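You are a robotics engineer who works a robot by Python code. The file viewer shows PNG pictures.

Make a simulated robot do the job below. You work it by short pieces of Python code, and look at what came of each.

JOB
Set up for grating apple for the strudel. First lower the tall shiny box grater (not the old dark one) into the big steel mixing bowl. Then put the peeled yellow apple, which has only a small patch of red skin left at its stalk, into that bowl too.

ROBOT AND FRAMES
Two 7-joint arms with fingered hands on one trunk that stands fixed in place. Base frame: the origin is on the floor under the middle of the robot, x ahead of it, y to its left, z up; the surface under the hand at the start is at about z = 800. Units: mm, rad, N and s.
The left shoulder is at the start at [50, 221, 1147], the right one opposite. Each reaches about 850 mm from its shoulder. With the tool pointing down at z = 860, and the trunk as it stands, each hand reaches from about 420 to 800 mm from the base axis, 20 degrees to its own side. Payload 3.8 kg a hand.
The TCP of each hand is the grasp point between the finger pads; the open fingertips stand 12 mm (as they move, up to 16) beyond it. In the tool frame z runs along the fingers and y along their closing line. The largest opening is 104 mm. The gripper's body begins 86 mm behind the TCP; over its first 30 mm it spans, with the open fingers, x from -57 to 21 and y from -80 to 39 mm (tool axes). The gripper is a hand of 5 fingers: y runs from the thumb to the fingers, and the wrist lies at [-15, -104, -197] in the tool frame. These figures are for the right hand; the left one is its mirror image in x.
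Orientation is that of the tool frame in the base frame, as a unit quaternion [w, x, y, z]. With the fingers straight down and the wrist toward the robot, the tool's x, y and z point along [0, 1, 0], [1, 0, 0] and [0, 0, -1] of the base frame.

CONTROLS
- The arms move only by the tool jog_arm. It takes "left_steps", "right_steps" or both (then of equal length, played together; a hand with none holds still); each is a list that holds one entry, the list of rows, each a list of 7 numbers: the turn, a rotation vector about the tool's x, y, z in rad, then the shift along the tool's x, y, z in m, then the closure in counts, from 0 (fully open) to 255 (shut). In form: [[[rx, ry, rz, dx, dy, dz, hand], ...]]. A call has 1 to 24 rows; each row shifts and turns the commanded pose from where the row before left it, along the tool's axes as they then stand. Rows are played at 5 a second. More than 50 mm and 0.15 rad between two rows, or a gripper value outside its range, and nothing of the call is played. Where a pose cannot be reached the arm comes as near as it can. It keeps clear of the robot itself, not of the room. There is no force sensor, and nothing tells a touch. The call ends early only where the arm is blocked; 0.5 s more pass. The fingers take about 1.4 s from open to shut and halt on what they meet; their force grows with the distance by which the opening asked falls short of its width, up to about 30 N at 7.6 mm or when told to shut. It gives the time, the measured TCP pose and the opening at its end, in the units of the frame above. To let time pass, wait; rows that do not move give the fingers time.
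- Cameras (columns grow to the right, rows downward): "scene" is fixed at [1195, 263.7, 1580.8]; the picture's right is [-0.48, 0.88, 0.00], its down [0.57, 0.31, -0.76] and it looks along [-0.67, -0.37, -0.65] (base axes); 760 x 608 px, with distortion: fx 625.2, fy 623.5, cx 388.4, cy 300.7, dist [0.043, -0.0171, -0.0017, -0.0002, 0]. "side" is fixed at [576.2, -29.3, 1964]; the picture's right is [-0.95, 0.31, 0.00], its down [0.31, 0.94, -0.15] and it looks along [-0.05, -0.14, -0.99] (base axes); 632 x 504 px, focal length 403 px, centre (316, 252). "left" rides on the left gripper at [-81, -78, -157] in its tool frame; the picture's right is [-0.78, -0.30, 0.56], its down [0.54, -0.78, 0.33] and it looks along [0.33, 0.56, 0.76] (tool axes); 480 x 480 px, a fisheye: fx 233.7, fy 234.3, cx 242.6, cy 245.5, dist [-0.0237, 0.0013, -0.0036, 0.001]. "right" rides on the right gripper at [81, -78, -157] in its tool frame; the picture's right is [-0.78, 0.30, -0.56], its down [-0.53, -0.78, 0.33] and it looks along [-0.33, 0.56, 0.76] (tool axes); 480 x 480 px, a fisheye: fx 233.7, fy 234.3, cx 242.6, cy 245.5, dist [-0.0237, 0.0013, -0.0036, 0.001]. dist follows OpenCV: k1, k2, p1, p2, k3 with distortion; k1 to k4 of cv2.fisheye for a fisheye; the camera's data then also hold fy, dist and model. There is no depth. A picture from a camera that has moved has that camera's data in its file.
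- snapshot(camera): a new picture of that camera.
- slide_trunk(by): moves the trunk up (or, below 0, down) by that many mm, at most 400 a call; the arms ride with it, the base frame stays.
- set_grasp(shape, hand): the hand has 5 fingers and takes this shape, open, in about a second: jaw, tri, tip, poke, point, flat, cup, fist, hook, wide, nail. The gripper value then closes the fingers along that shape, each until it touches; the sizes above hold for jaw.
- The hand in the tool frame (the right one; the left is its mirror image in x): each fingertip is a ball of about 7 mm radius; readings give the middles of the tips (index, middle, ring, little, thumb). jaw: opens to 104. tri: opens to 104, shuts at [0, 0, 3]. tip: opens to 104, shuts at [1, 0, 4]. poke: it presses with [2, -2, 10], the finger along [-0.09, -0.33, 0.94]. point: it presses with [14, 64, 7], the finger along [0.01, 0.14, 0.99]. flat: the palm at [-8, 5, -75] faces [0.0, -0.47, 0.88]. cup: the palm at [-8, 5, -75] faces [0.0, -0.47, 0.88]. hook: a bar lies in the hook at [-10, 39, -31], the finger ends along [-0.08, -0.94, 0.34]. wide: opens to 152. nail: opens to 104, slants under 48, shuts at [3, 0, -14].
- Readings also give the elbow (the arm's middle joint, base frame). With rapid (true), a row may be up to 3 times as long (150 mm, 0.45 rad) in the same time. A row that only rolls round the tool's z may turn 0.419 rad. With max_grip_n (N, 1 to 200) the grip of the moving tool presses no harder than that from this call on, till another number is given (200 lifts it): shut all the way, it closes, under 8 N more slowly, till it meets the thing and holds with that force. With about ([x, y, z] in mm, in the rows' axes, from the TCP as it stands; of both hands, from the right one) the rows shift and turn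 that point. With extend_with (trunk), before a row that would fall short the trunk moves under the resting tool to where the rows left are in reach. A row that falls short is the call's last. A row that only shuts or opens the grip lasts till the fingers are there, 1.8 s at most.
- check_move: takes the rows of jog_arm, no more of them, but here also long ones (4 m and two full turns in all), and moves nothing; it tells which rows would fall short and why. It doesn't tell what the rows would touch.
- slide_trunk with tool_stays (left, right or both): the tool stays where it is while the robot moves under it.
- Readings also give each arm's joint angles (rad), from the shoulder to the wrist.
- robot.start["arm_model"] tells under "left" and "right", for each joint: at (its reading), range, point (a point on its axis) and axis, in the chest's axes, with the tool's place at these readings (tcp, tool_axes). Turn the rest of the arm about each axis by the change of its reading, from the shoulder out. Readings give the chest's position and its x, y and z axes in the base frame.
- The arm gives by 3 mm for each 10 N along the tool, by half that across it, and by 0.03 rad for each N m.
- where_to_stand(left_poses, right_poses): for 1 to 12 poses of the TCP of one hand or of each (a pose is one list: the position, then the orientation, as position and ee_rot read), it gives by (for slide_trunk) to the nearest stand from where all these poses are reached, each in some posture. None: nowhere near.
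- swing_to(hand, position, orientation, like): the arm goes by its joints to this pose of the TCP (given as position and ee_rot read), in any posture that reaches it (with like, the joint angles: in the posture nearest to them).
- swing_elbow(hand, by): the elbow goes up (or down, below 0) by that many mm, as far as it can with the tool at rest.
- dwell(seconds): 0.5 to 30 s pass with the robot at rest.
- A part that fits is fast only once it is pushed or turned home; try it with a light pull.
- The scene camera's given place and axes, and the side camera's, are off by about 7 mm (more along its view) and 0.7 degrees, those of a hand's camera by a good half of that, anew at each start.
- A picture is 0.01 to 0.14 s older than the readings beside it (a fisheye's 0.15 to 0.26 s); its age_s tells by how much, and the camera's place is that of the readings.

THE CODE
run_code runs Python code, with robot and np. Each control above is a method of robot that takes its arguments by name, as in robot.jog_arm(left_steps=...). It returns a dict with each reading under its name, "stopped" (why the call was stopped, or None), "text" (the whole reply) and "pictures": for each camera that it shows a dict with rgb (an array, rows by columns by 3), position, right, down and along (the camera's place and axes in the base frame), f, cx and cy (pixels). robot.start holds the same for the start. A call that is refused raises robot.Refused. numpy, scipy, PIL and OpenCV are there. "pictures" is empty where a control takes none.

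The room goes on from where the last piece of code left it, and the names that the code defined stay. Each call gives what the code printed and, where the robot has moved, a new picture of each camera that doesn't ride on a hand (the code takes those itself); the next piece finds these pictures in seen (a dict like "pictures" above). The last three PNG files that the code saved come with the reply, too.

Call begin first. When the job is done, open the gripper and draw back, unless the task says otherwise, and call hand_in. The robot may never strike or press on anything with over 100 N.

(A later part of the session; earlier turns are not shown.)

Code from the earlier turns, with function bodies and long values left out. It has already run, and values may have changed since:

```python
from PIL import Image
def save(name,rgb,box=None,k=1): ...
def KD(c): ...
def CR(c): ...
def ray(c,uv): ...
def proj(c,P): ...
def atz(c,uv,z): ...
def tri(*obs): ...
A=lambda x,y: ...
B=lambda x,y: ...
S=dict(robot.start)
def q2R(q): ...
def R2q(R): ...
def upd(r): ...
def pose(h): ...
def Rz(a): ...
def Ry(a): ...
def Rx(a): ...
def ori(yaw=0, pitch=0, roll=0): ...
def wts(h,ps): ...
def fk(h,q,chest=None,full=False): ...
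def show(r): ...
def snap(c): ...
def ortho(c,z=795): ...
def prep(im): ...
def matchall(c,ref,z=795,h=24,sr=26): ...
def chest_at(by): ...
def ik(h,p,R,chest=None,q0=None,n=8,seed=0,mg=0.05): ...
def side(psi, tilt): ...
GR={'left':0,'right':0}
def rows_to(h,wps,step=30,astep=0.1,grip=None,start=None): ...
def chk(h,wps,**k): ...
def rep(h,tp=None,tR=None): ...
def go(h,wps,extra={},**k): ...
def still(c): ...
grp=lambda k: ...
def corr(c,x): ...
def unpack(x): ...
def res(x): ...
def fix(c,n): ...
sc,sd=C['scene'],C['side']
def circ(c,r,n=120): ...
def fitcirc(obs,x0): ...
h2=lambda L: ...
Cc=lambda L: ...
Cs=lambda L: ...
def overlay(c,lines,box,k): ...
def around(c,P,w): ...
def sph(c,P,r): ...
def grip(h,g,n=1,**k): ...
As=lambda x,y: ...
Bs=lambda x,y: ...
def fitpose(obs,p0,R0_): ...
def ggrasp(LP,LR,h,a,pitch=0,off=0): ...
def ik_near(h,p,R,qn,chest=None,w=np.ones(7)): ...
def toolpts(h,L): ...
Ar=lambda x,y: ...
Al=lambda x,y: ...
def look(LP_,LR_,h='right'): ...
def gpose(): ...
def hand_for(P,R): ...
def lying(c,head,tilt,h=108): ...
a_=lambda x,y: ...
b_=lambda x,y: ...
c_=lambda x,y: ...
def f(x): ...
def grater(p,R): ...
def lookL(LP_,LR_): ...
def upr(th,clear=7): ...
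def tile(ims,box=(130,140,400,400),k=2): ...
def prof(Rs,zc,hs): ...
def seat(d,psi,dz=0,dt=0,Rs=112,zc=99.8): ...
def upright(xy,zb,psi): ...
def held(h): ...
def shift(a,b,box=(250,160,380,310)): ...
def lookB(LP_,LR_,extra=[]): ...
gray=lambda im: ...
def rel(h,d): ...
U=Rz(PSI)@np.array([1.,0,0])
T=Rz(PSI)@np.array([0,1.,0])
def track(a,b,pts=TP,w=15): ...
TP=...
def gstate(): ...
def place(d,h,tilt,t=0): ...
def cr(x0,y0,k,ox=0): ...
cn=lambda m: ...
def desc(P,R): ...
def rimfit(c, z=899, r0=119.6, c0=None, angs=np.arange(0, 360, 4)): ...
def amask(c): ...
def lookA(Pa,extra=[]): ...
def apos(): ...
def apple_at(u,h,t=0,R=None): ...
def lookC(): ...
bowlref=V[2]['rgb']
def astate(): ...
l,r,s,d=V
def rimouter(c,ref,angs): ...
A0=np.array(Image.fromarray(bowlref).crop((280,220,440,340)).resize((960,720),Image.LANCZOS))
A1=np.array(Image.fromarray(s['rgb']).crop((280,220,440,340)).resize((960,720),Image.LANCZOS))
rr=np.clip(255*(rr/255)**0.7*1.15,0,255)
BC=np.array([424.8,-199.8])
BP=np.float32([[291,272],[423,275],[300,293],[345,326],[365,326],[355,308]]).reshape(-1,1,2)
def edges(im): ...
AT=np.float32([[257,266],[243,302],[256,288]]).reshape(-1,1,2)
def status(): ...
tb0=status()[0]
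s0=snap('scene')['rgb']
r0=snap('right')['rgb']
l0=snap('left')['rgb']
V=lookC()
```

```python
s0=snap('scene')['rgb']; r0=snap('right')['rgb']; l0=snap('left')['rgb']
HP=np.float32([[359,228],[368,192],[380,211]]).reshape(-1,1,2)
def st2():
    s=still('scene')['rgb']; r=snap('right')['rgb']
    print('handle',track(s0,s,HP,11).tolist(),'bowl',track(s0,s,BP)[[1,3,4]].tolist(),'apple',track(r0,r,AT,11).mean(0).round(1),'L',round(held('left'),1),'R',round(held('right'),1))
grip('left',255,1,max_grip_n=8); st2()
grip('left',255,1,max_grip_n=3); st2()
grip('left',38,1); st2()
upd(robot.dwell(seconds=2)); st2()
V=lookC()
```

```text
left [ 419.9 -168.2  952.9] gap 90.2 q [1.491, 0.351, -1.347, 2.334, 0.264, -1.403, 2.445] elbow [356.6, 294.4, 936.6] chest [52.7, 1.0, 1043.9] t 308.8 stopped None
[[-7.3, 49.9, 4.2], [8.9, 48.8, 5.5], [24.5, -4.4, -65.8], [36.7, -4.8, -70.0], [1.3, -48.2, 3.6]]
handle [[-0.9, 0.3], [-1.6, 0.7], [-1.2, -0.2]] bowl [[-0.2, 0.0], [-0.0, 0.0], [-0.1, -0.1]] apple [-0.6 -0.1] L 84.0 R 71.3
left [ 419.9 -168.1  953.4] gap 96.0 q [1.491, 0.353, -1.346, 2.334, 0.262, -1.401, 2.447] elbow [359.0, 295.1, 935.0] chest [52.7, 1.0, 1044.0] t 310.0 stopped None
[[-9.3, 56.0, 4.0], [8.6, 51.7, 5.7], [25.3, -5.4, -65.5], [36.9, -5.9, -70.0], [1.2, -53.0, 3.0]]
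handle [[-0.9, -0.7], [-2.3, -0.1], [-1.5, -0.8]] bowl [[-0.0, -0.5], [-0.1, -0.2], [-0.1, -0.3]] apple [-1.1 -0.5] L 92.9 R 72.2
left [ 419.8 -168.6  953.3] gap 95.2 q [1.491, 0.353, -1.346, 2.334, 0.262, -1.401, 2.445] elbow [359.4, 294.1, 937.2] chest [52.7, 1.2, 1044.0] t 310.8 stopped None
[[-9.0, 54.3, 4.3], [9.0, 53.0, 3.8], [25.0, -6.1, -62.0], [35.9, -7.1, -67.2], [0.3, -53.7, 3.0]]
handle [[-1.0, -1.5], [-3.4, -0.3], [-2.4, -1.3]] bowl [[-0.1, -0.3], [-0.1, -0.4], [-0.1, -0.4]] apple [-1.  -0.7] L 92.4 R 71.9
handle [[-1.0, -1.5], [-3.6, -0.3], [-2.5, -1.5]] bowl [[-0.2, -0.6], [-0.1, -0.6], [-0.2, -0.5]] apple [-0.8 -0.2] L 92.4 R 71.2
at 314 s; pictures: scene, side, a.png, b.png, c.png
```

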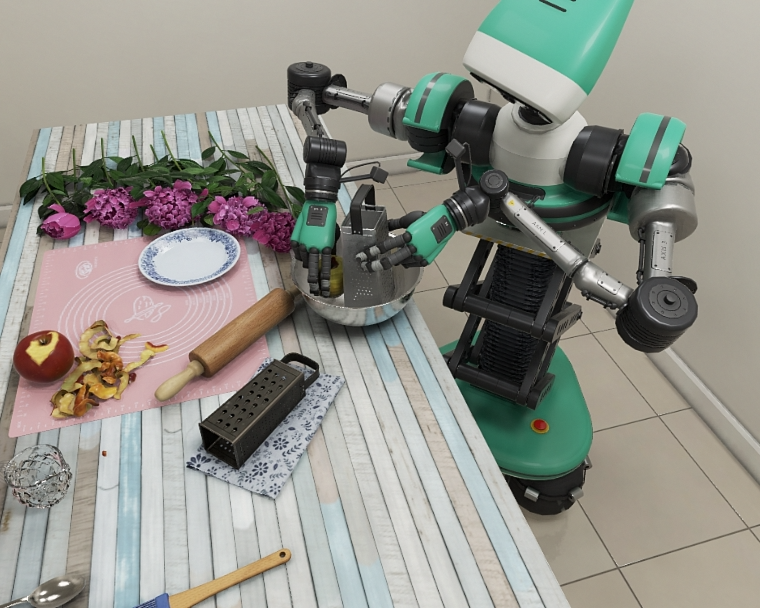

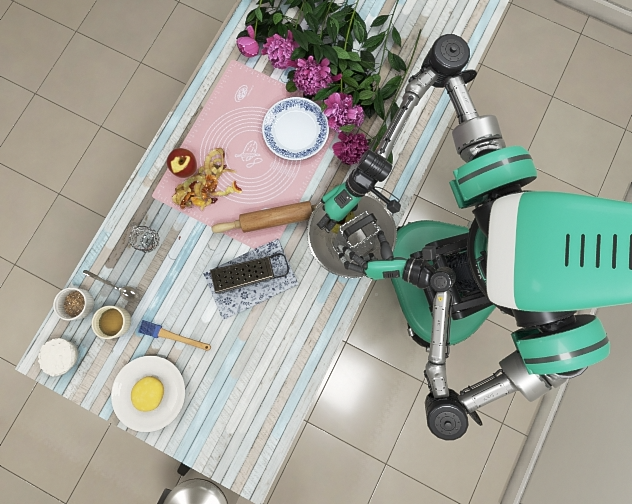

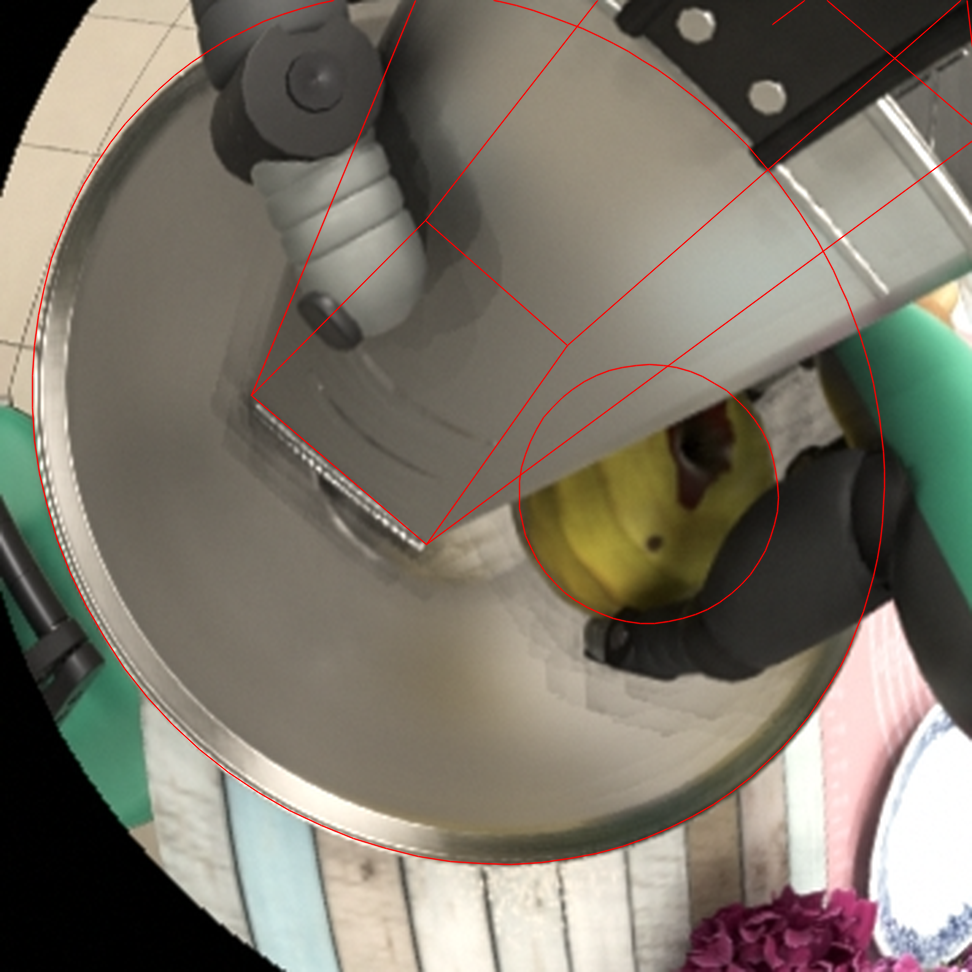

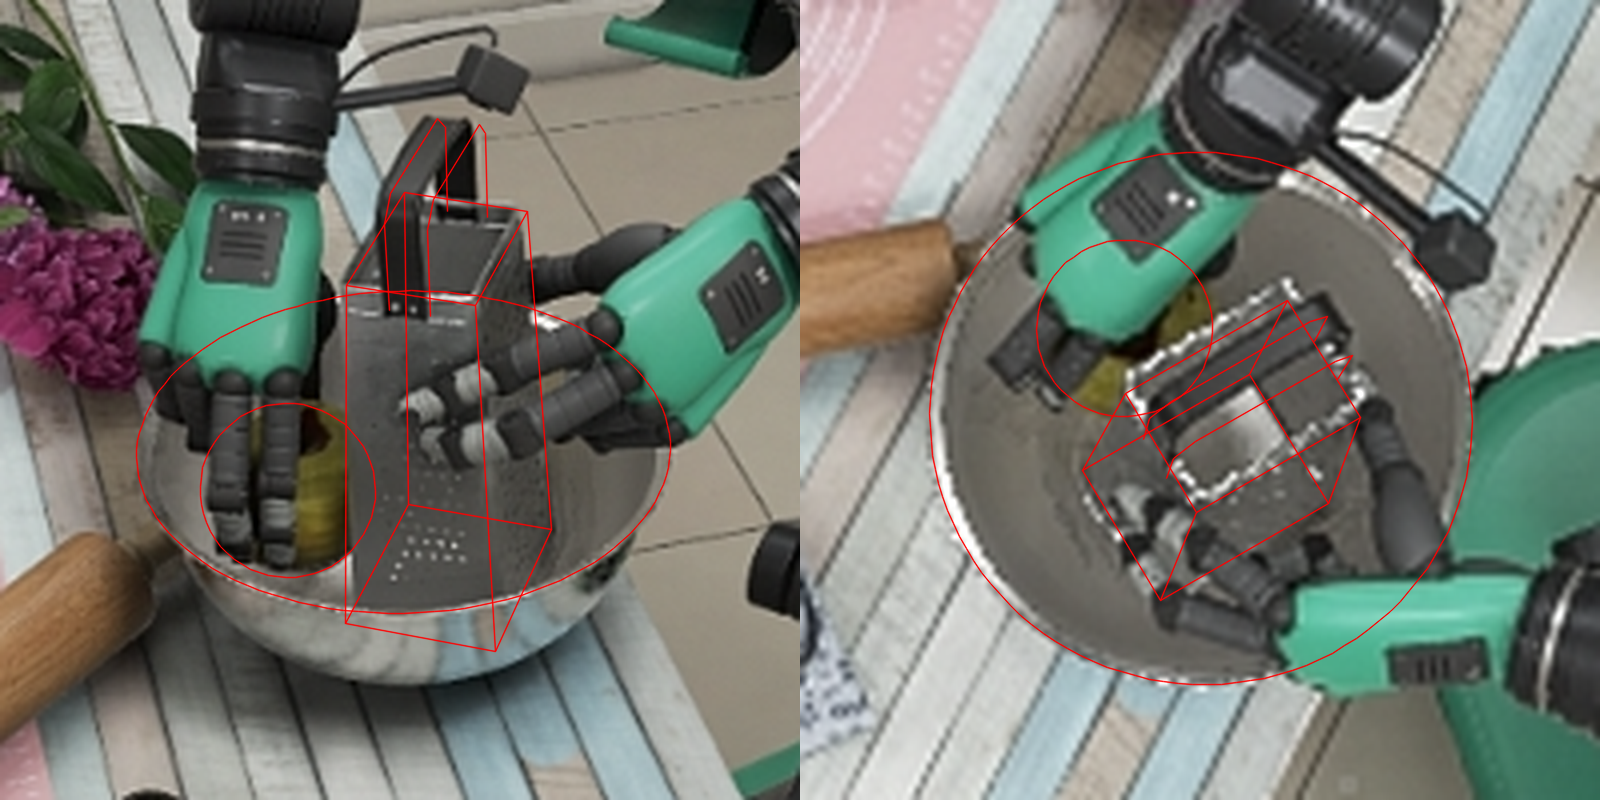

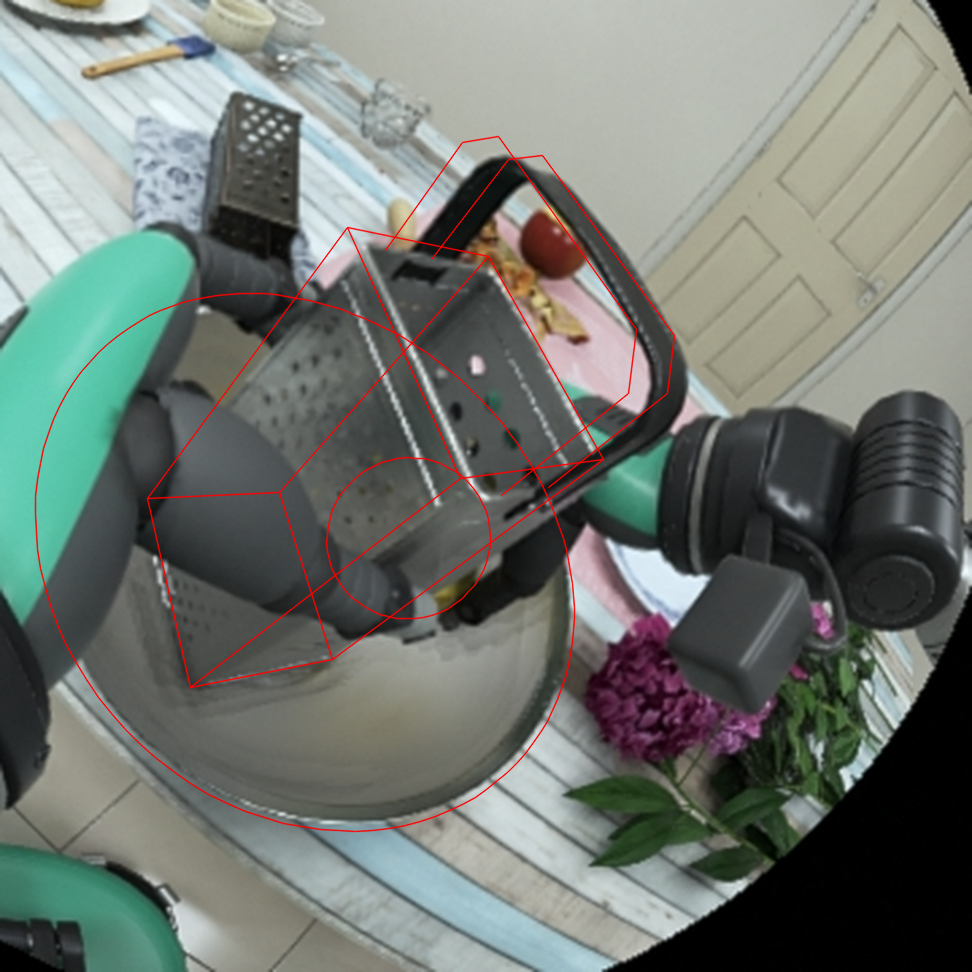

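```python
s0=snap('scene')['rgb']; r0=snap('right')['rgb']
HP=np.float32([[358,227],[365,192],[378,210]]).reshape(-1,1,2)
grip('left',0,1,max_grip_n=200); st2()
p,R=pose('left'); go('left',[(p-8*R[:,2],R)],step=4); upd(robot.dwell(seconds=3)); st2()
V=lookC()
```

```text
left [ 418.4 -169.2  952.7] gap 96.9 q [1.491, 0.351, -1.346, 2.334, 0.262, -1.401, 2.447] elbow [358.8, 293.0, 938.0] chest [52.6, 0.9, 1044.0] t 319.5 stopped None
[[-8.8, 54.7, 4.5], [9.1, 57.0, 3.8], [25.1, -5.6, -60.8], [35.5, -7.6, -66.0], [-1.8, -58.1, 1.9]]
handle [[-1.3, -1.4], [-4.3, 3.2], [-2.3, -0.7]] bowl [[-0.0, -0.4], [-0.0, -0.2], [-0.1, -0.2]] apple [-0.8  6.2] L 99.6 R 71.2
left [ 418.2 -162.1  957. ] gap 98.2 q [1.491, 0.374, -1.33, 2.358, 0.278, -1.405, 2.44] elbow [355.9, 300.4, 935.1] chest [52.6, 0.8, 1044.0] t 322.3 stopped None err [1.3 0.1 0.7] rot err [0. 0. 0.]
handle [[-1.4, -1.5], [-3.1, -0.6], [-2.4, -0.8]] bowl [[0.0, -0.1], [0.0, -0.2], [-0.1, -0.2]] apple [-0.1  0.3] L 103.6 R 71.9
at 326 s; pictures: scene, side, a.png, b.png, c.png
```

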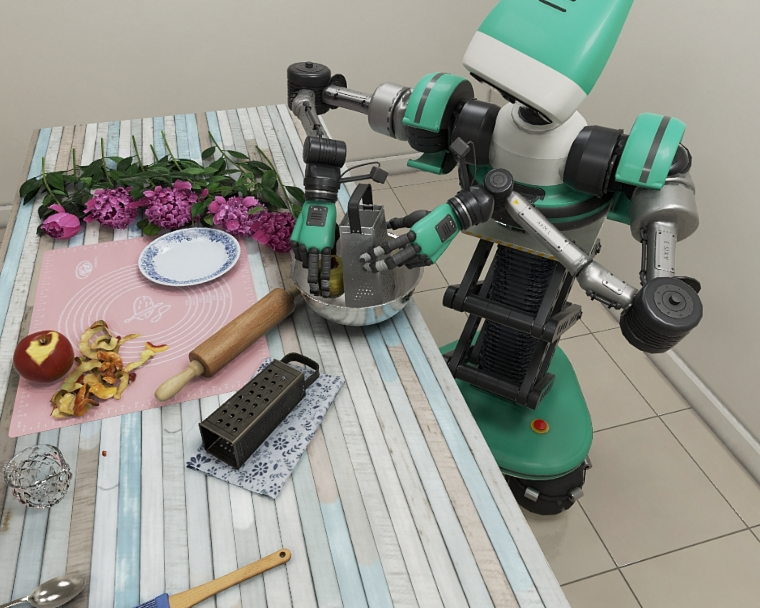

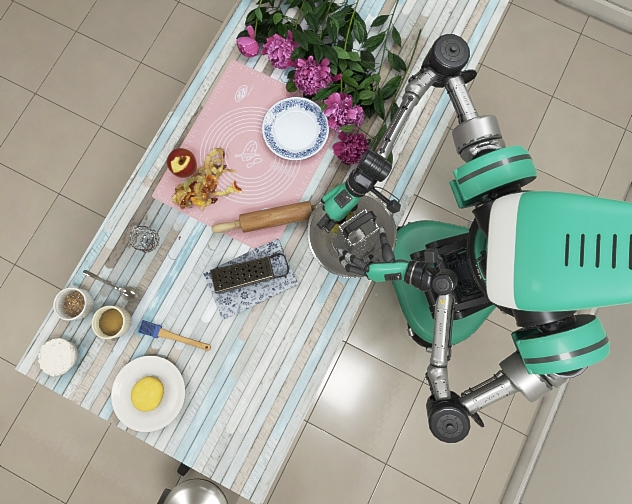

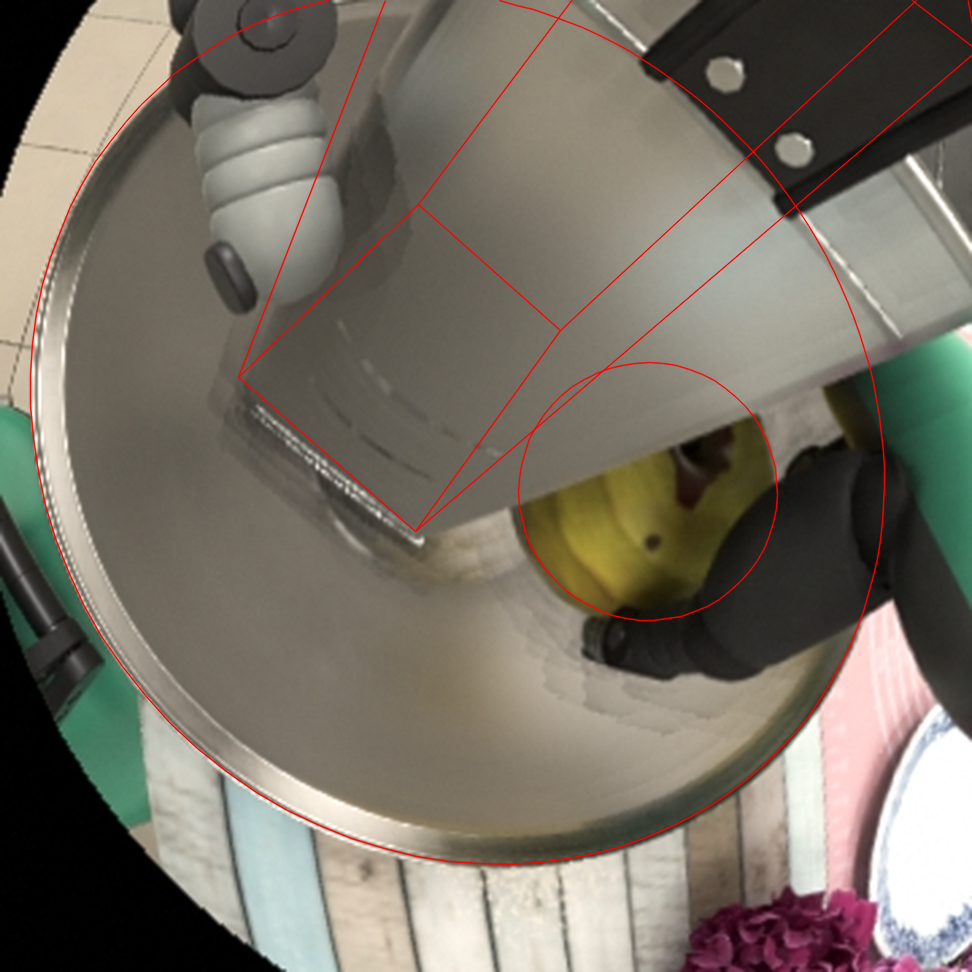

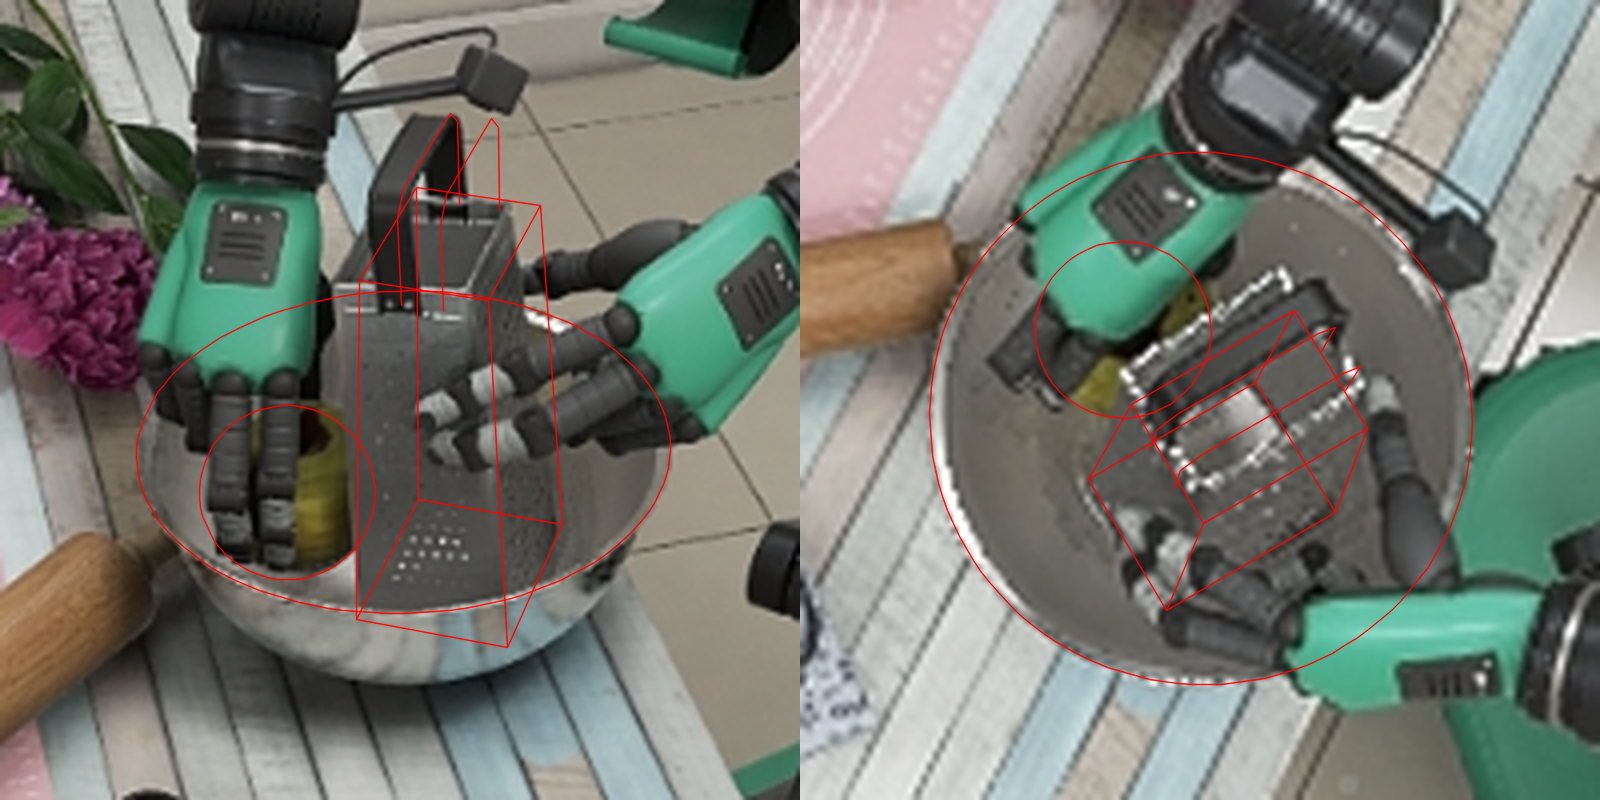

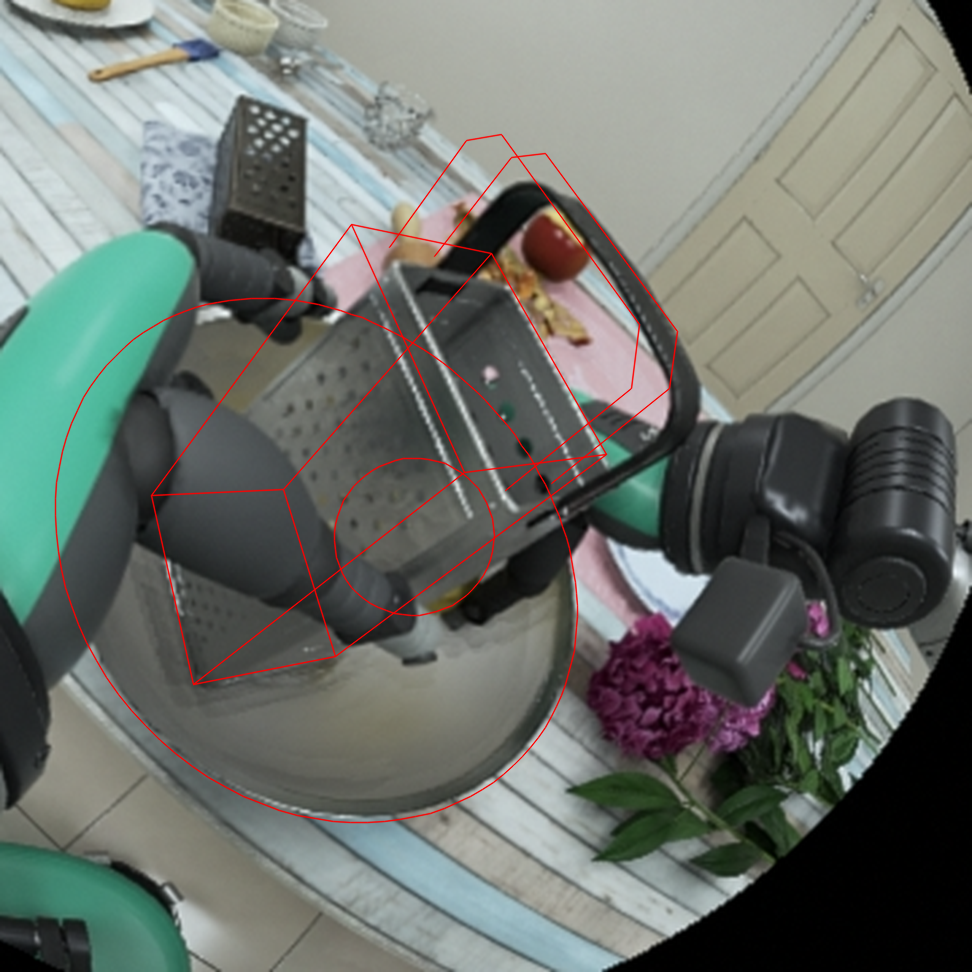

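```python
s0=snap('scene')['rgb']; r0=snap('right')['rgb']
HP=np.float32([[356,226],[362,192],[375,209]]).reshape(-1,1,2)
AT=np.float32([[242,300],[255,286]]).reshape(-1,1,2)
upd(robot.dwell(seconds=4)); st2()
for g in (88,72,56,40):
    grip('right',g,1); st2()
upd(robot.dwell(seconds=2)); st2()
V=lookC()
```

```text
handle [[-0.4, 0.0], [0.2, -0.8], [-0.3, -0.0]] bowl [[-0.1, 0.3], [0.0, -0.0], [-0.0, -0.0]] apple [0.8 0.1] L 103.6 R 70.6
right [ 437.7 -258.5  860.1] gap 76.0 q [1.607, 1.679, -1.232, 2.436, 1.372, -1.026, 0.492] elbow [87.0, -511.5, 1045.2] chest [52.7, 0.9, 1044.0] t 331.1 stopped None
[[8.3, 45.3, 5.1], [-9.2, 44.0, 4.9], [-24.3, -4.1, -64.1], [-37.2, -4.6, -71.1], [0.0, -40.3, 3.8]]
handle [[-0.4, 0.0], [0.6, -1.6], [-0.3, -0.1]] bowl [[-0.1, 0.1], [0.0, -0.0], [-0.0, -0.0]] apple [0.2 0.6] L 103.6 R 72.2
right [ 437.8 -258.7  860.1] gap 78.6 q [1.607, 1.679, -1.232, 2.436, 1.372, -1.026, 0.492] elbow [87.0, -511.5, 1045.2] chest [52.7, 0.9, 1044.0] t 332.4 stopped None
[[7.9, 45.4, 3.6], [-8.1, 44.8, 4.2], [-24.3, -4.1, -64.1], [-37.2, -4.6, -71.1], [0.2, -41.8, 3.4]]
handle [[-0.4, 0.1], [0.3, -1.0], [-0.2, -0.0]] bowl [[0.1, -0.1], [0.0, -0.1], [-0.0, -0.1]] apple [0.4 0.2] L 103.6 R 71.8
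right [ 436.6 -260.2  859.5] gap 82.8 q [1.606, 1.684, -1.234, 2.438, 1.374, -1.023, 0.489] elbow [90.3, -515.4, 1042.4] chest [52.7, 0.9, 1044.0] t 334.0 stopped None
[[8.1, 47.1, 5.3], [-8.2, 46.1, 3.1], [-24.3, -4.1, -64.1], [-37.2, -4.6, -71.1], [0.7, -44.9, 4.0]]
handle [[-0.8, -0.1], [0.3, -1.4], [-0.4, -0.1]] bowl [[-0.1, 0.3], [0.0, -0.1], [-0.1, -0.1]] apple [-0.6  1. ] L 103.6 R 75.9
right [ 436.5 -260.2  859.4] gap 87.6 q [1.606, 1.684, -1.234, 2.438, 1.374, -1.023, 0.489] elbow [90.3, -515.4, 1042.4] chest [52.7, 0.9, 1044.0] t 335.6 stopped None
[[8.8, 47.8, 5.1], [-8.8, 47.8, 4.0], [-25.3, -7.5, -58.5], [-36.2, -7.8, -63.3], [-0.4, -47.0, 3.8]]
handle [[-0.7, -0.0], [-0.2, -1.1], [-0.4, 0.0]] bowl [[-0.1, 0.3], [0.0, -0.2], [-0.0, -0.1]] apple [ 0.6 -0.4] L 103.6 R 79.1
handle [[-0.9, -0.0], [-0.5, -0.9], [-0.6, -0.0]] bowl [[-0.2, 0.3], [0.0, -0.1], [-0.0, -0.1]] apple [ 0.8 -0.6] L 103.6 R 79.1
at 339 s; pictures: scene, side, a.png, b.png, c.png
```

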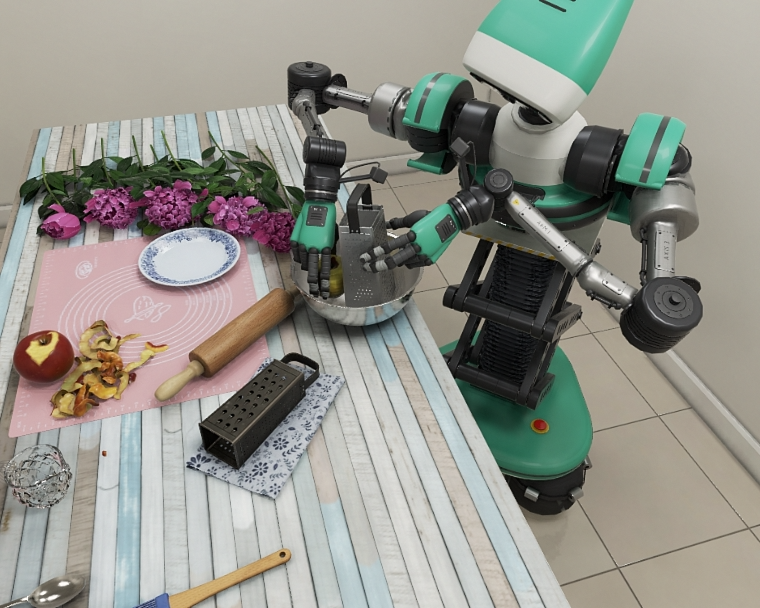

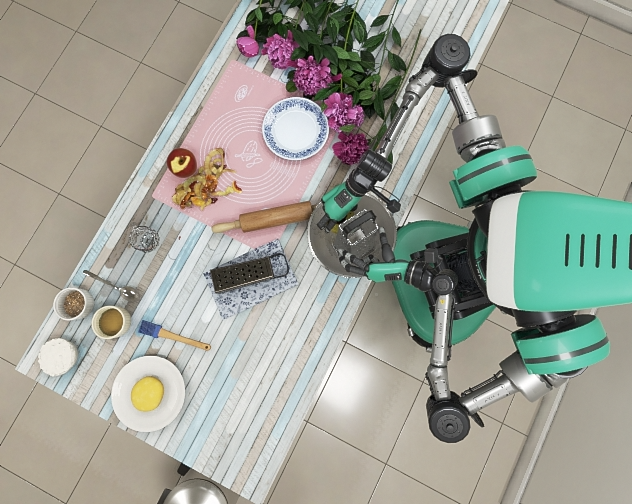

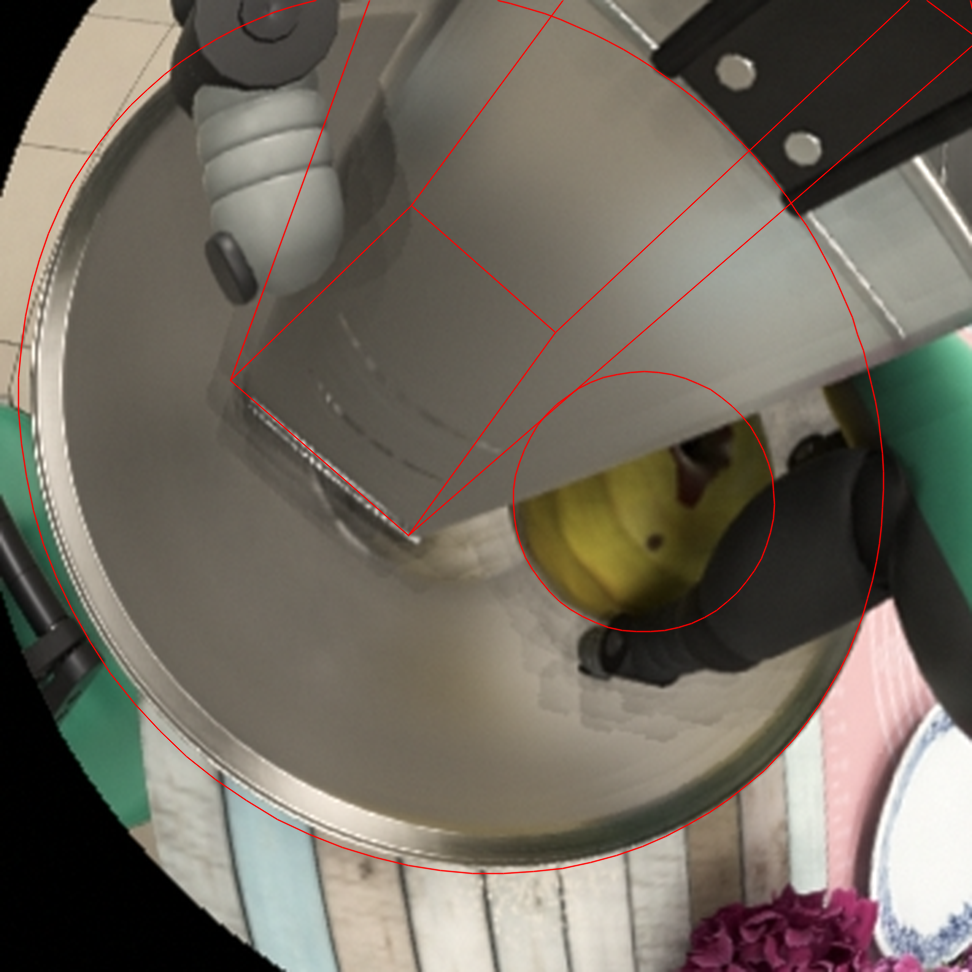

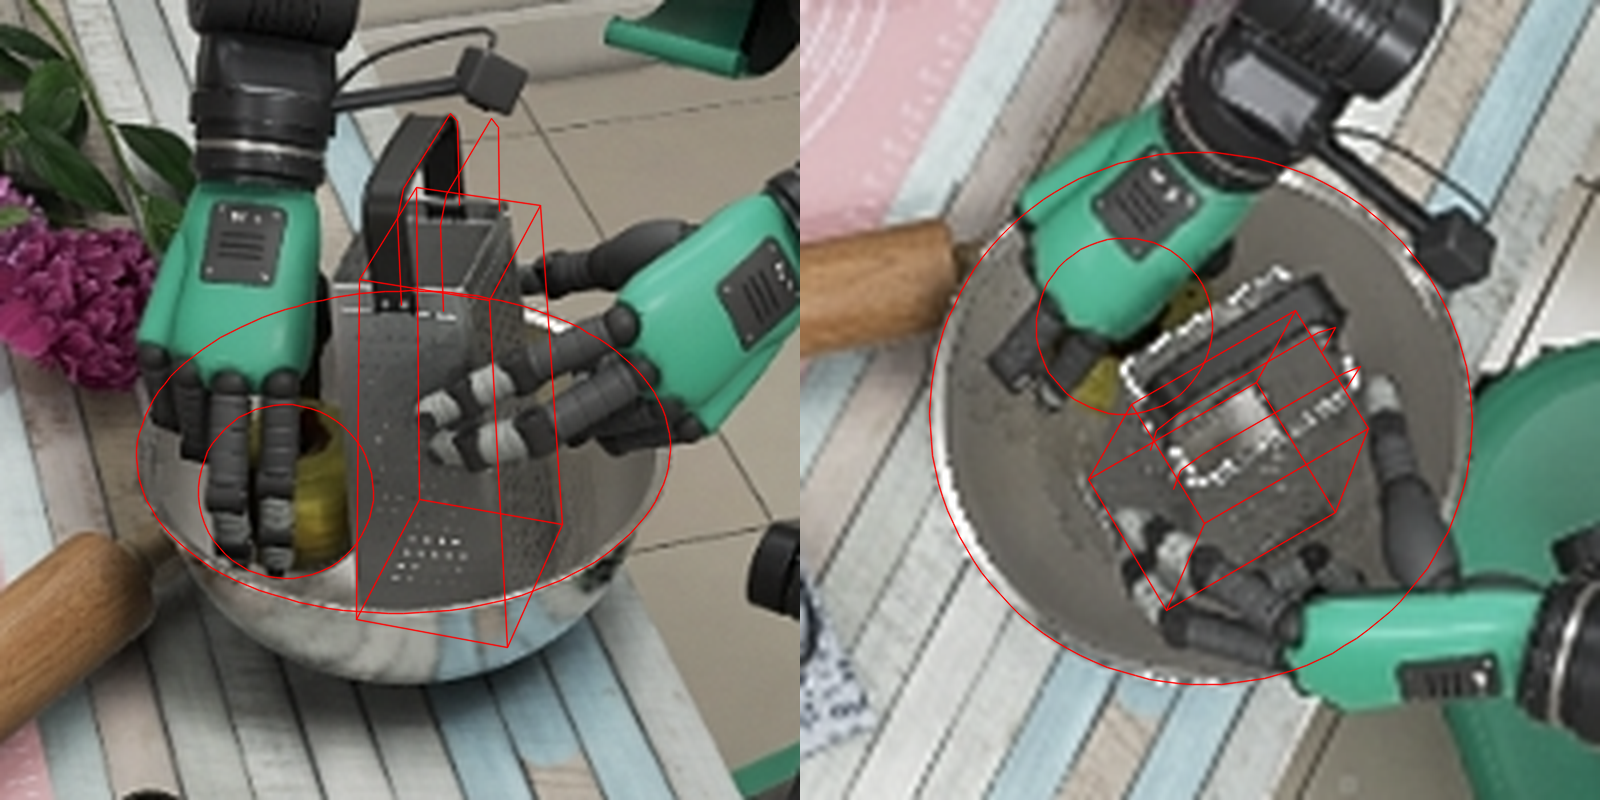

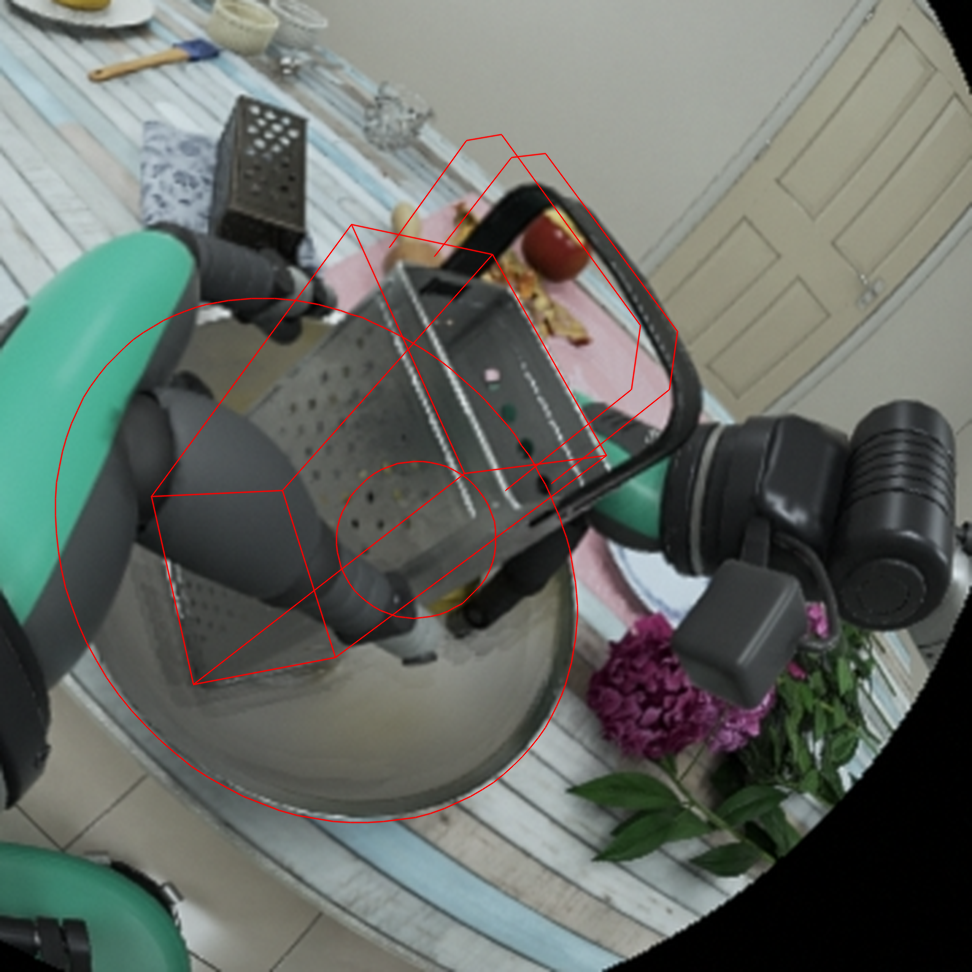

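```python
grip('right',14,1); st2()
p,R=pose('right')
go('right',[(p+[0,0,14],R),(p+[0,0,45]+6*U,R)],step=5); st2()
go('right',[(p+[0,0,85]+22*U,R),(p+[0,0,130]+70*U,R)],step=10); st2()
def pics():
    r=fix(still('right'),'right'); l=fix(snap('left'),'left'); s=fix(snap('scene'),'scene'); d=fix(snap('side'),'side'); c=np.r_[BC,910]
    save('a.png',r['rgb'],(0,100,300,420),3)
    save('b.png',np.hstack([overlay(s,[],around(s,c,100),4),overlay(d,[],around(d,c,66),800/132)]))
    save('c.png',l['rgb'],(120,120,480,480),2.5); return l,r,s,d
V=pics()
```

```text
right [ 436.4 -260.1  859.5] gap 95.4 q [1.606, 1.684, -1.234, 2.438, 1.374, -1.023, 0.489] elbow [90.3, -515.4, 1042.4] chest [52.6, 0.9, 1044.0] t 340.0 stopped None
[[8.7, 56.7, 3.1], [-7.4, 56.5, 3.5], [-25.9, -7.0, -56.0], [-37.6, -8.2, -61.7], [0.2, -56.1, 2.7]]
handle [[-1.2, 0.0], [-0.7, -0.9], [-0.8, -0.0]] bowl [[-0.2, 0.2], [0.0, -0.1], [-0.1, -0.2]] apple [ 0.6 -0.4] L 103.6 R 99.0
right [ 438.1 -265.5  905. ] gap 95.5 q [1.717, 1.672, -1.178, 2.402, 1.513, -1.141, 0.438] elbow [90.5, -513.0, 1044.0] chest [52.7, 0.9, 1044.2] t 342.9 stopped None err [0.5 0.6 0.5] rot err [ 0.1 -0.1 -0. ]
handle [[-1.2, -0.2], [-0.9, -0.8], [-1.0, -0.0]] bowl [[-0.2, 0.1], [0.0, -0.1], [-0.1, -0.2]] apple [ 17.8 -12. ] L 103.6 R 99.0
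right [ 450.3 -328.2  990. ] gap 95.5 q [1.808, 1.653, -1.019, 2.152, 1.74, -1.354, 0.202] elbow [92.3, -514.3, 1051.0] chest [52.6, 0.9, 1044.2] t 346.3 stopped None err [-0.7  0.5  0.5] rot err [ 0.1 -0.1  0.1]
handle [[-1.2, -0.2], [-0.6, -1.0], [-1.0, 0.1]] bowl [[-0.2, -0.0], [0.0, -0.1], [-0.1, -0.2]] apple [ 39.2 -41.8] L 103.6 R 99.0
at 347 s; pictures: scene, side, a.png, b.png, c.png
```

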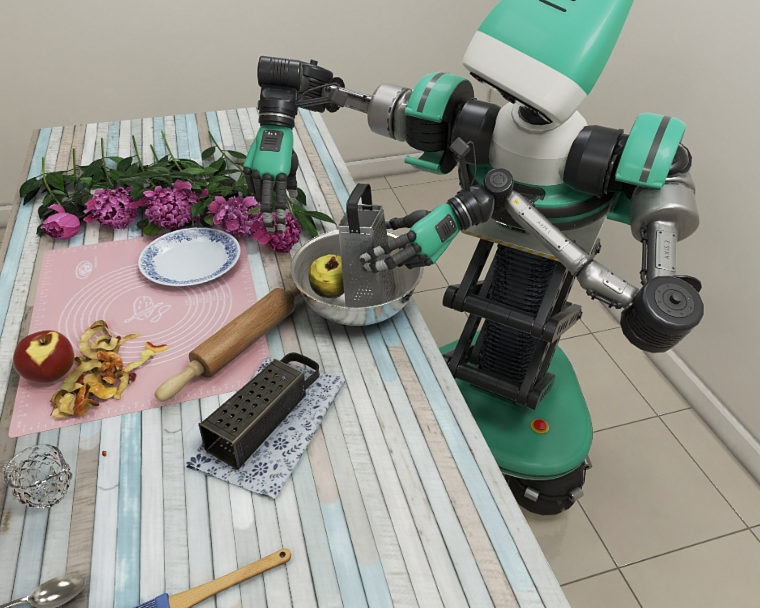

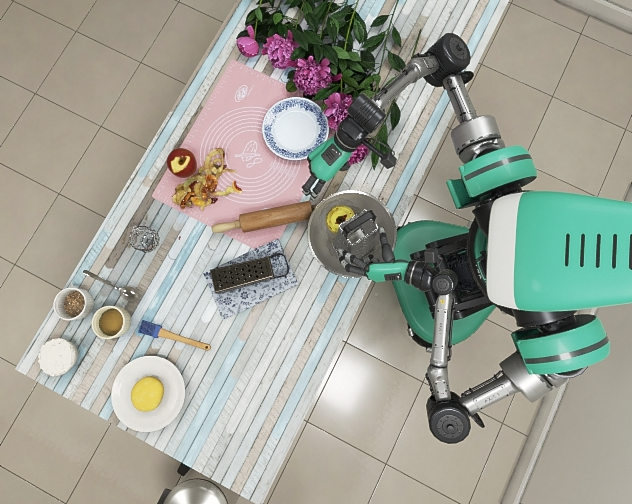

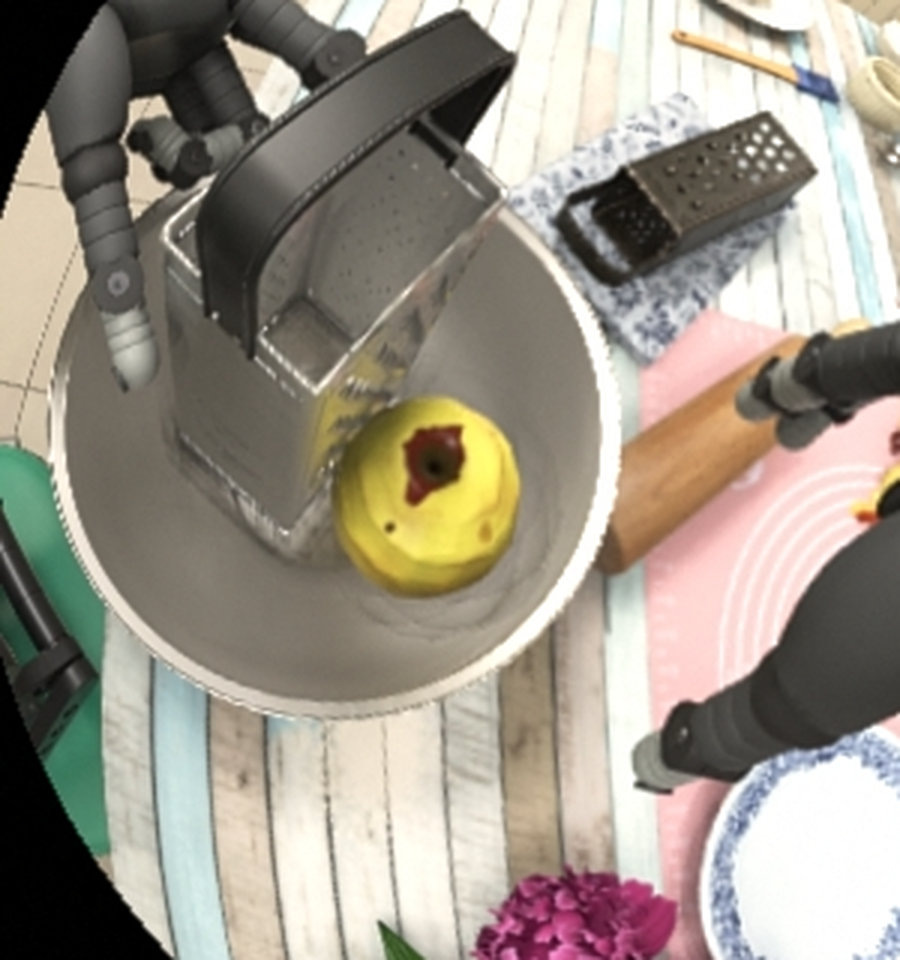

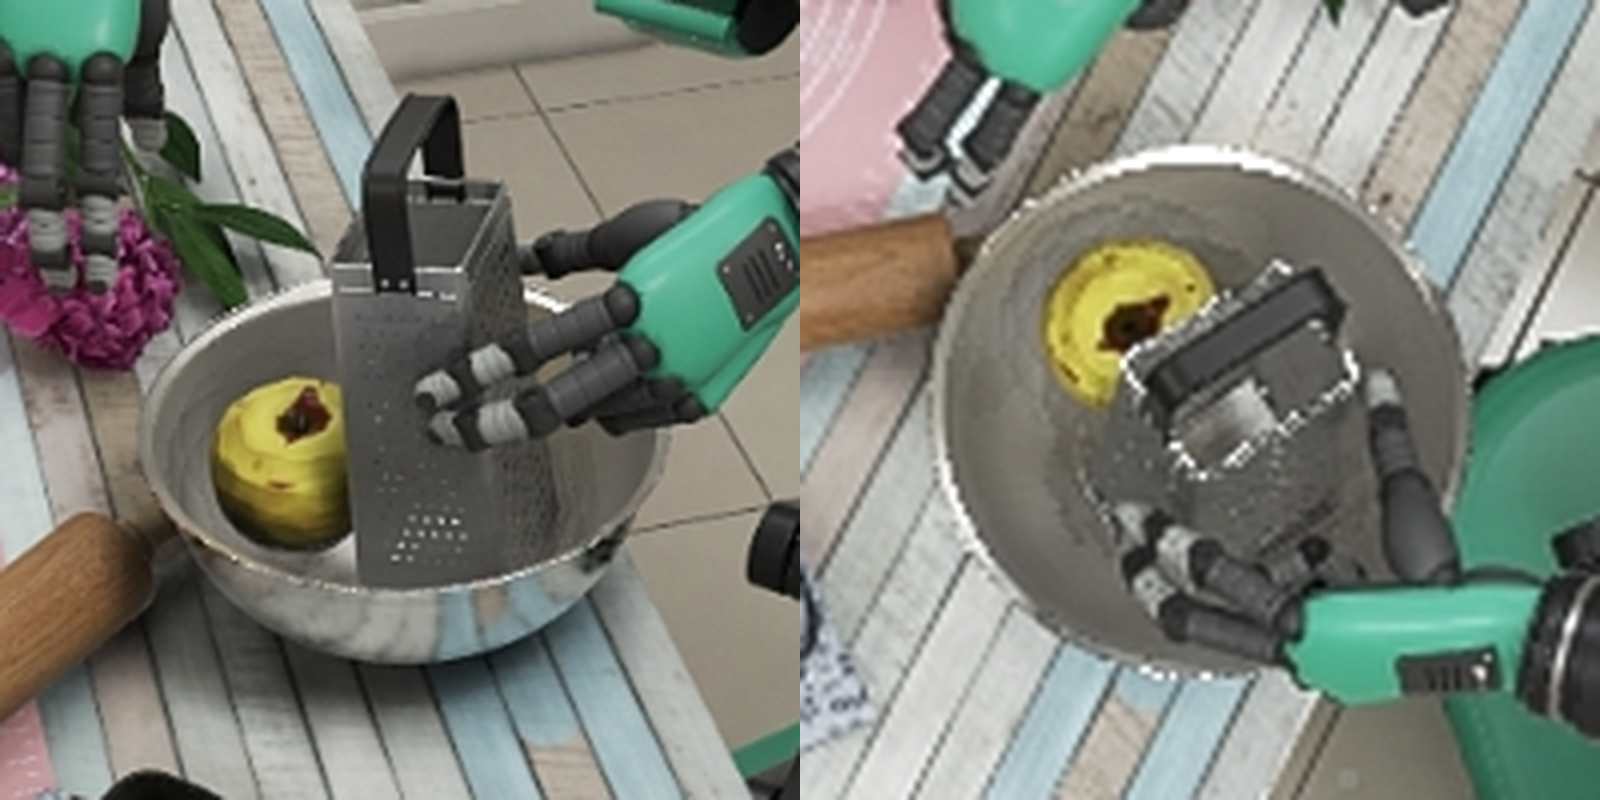

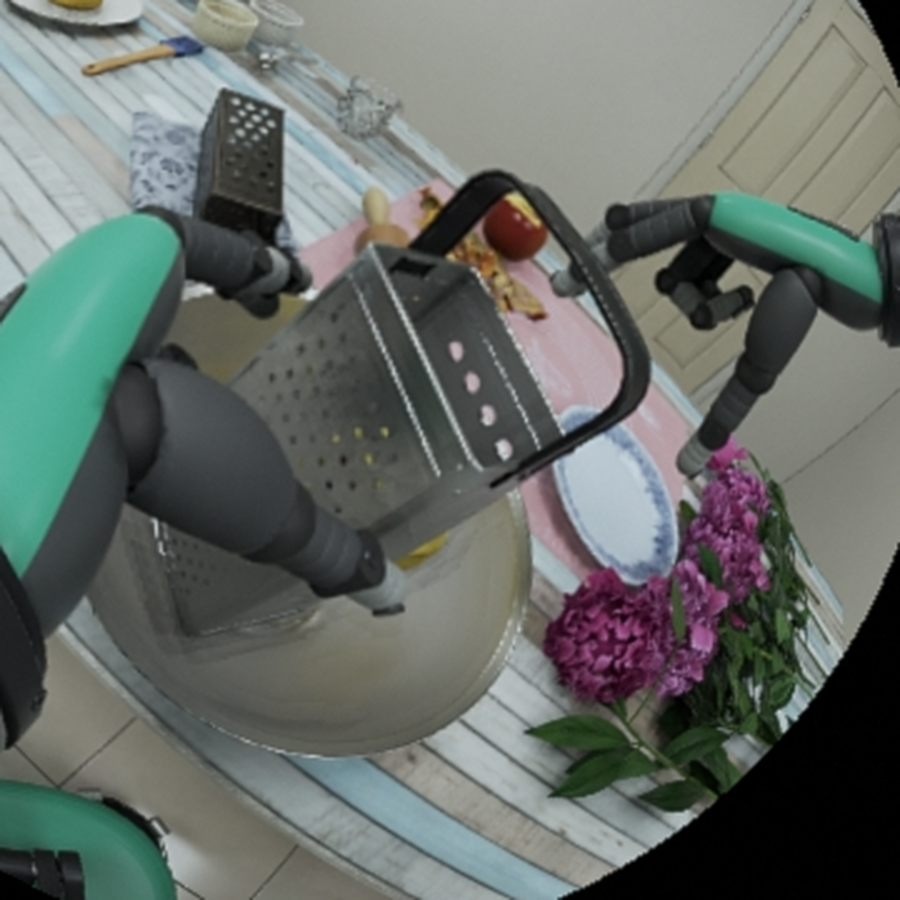

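```python
s0=snap('scene')['rgb']
p,R=pose('left')
W=[(p-35*R[:,2]-1.5*T,R),(p-60*R[:,2]+[25,10,10],R),(np.array([560,60,1070]),side(-80,28))]
r=chk('left',W,step=20)
if 'every row is in reach' in r['text']:
    go('left',W[:2],step=7); go('left',W[2:],step=20)
p,R=pose('right'); go('right',[(np.array([470,-450,1060]),R)],step=20,grip=0); GR['right']=0
AS=np.float32([[331,262],[315,270]]).reshape(-1,1,2)
s1_=still('scene')['rgb']; print('after withdrawal',track(s0,s1_,HP,11).tolist(),track(s0,s1_,AS,11).tolist())
for i in range(2):
    upd(robot.dwell(seconds=15)); s2_=snap('scene')['rgb']; print(track(s1_,s2_,HP,11).tolist(),track(s1_,s2_,AS,11).tolist())
V=pics()
save('c.png',np.hstack([sd['rgb'][:,:430],V[3]['rgb'][:,:430]]),None,2)
print(rimfit(V[3]))
```

```text
16 every row is in reach
left fingertips at the last pose, as now bent (base frame): [[619.0, 64.0, 1076.0], [619.0, 70.0, 1059.0], [544.0, 120.0, 1074.0], [541.0, 130.0, 1067.0], [502.0, 49.0, 1069.0]]
left [433.2 -98.9 993.3] gap 101.1 q [1.518, 0.606, -1.162, 2.468, 0.494, -1.328, 2.356] elbow [334.8, 363.5, 959.3] chest [52.7, 0.9, 1043.9] t 350.9 stopped None err [ 1.2  0.9 -0.8] rot err [0. 0. 0.]
left [ 559.    60.8 1070.8] gap 101.1 q [1.592, 1.047, -0.89, 2.122, 1.264, -0.909, 1.681] elbow [255.3, 462.4, 1004.9] chest [52.2, -0.5, 1042.1] t 353.5 stopped None err [-1.   0.8  0.8] rot err [ 0.2  0.2 -0.2]
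right [ 470.1 -449.6 1058.7] gap 99.5 q [1.854, 1.546, -0.887, 1.677, 1.772, -1.611, -0.143] elbow [121.7, -511.0, 1049.3] chest [52.4, -0.8, 1042.1] t 355.4 stopped None err [ 0.1  0.4 -1.3] rot err [ 0.2 -0.1  0.3]
after withdrawal [[-0.0, 0.0], [-0.0, 0.0], [-0.0, 0.0]] [[-0.1, 0.2], [-0.3, 0.1]]
[[0.0, -0.0], [0.0, 0.0], [0.0, 0.0]] [[-0.0, 0.0], [0.0, 0.0]]
[[-0.0, -0.0], [0.0, 0.0], [0.0, 0.0]] [[-0.0, 0.0], [0.0, 0.0]]
(array([ 425.2, -199.1,  113.1]), 82, np.float64(0.37))
at 386 s; pictures: scene, side, a.png, b.png, c.png
```

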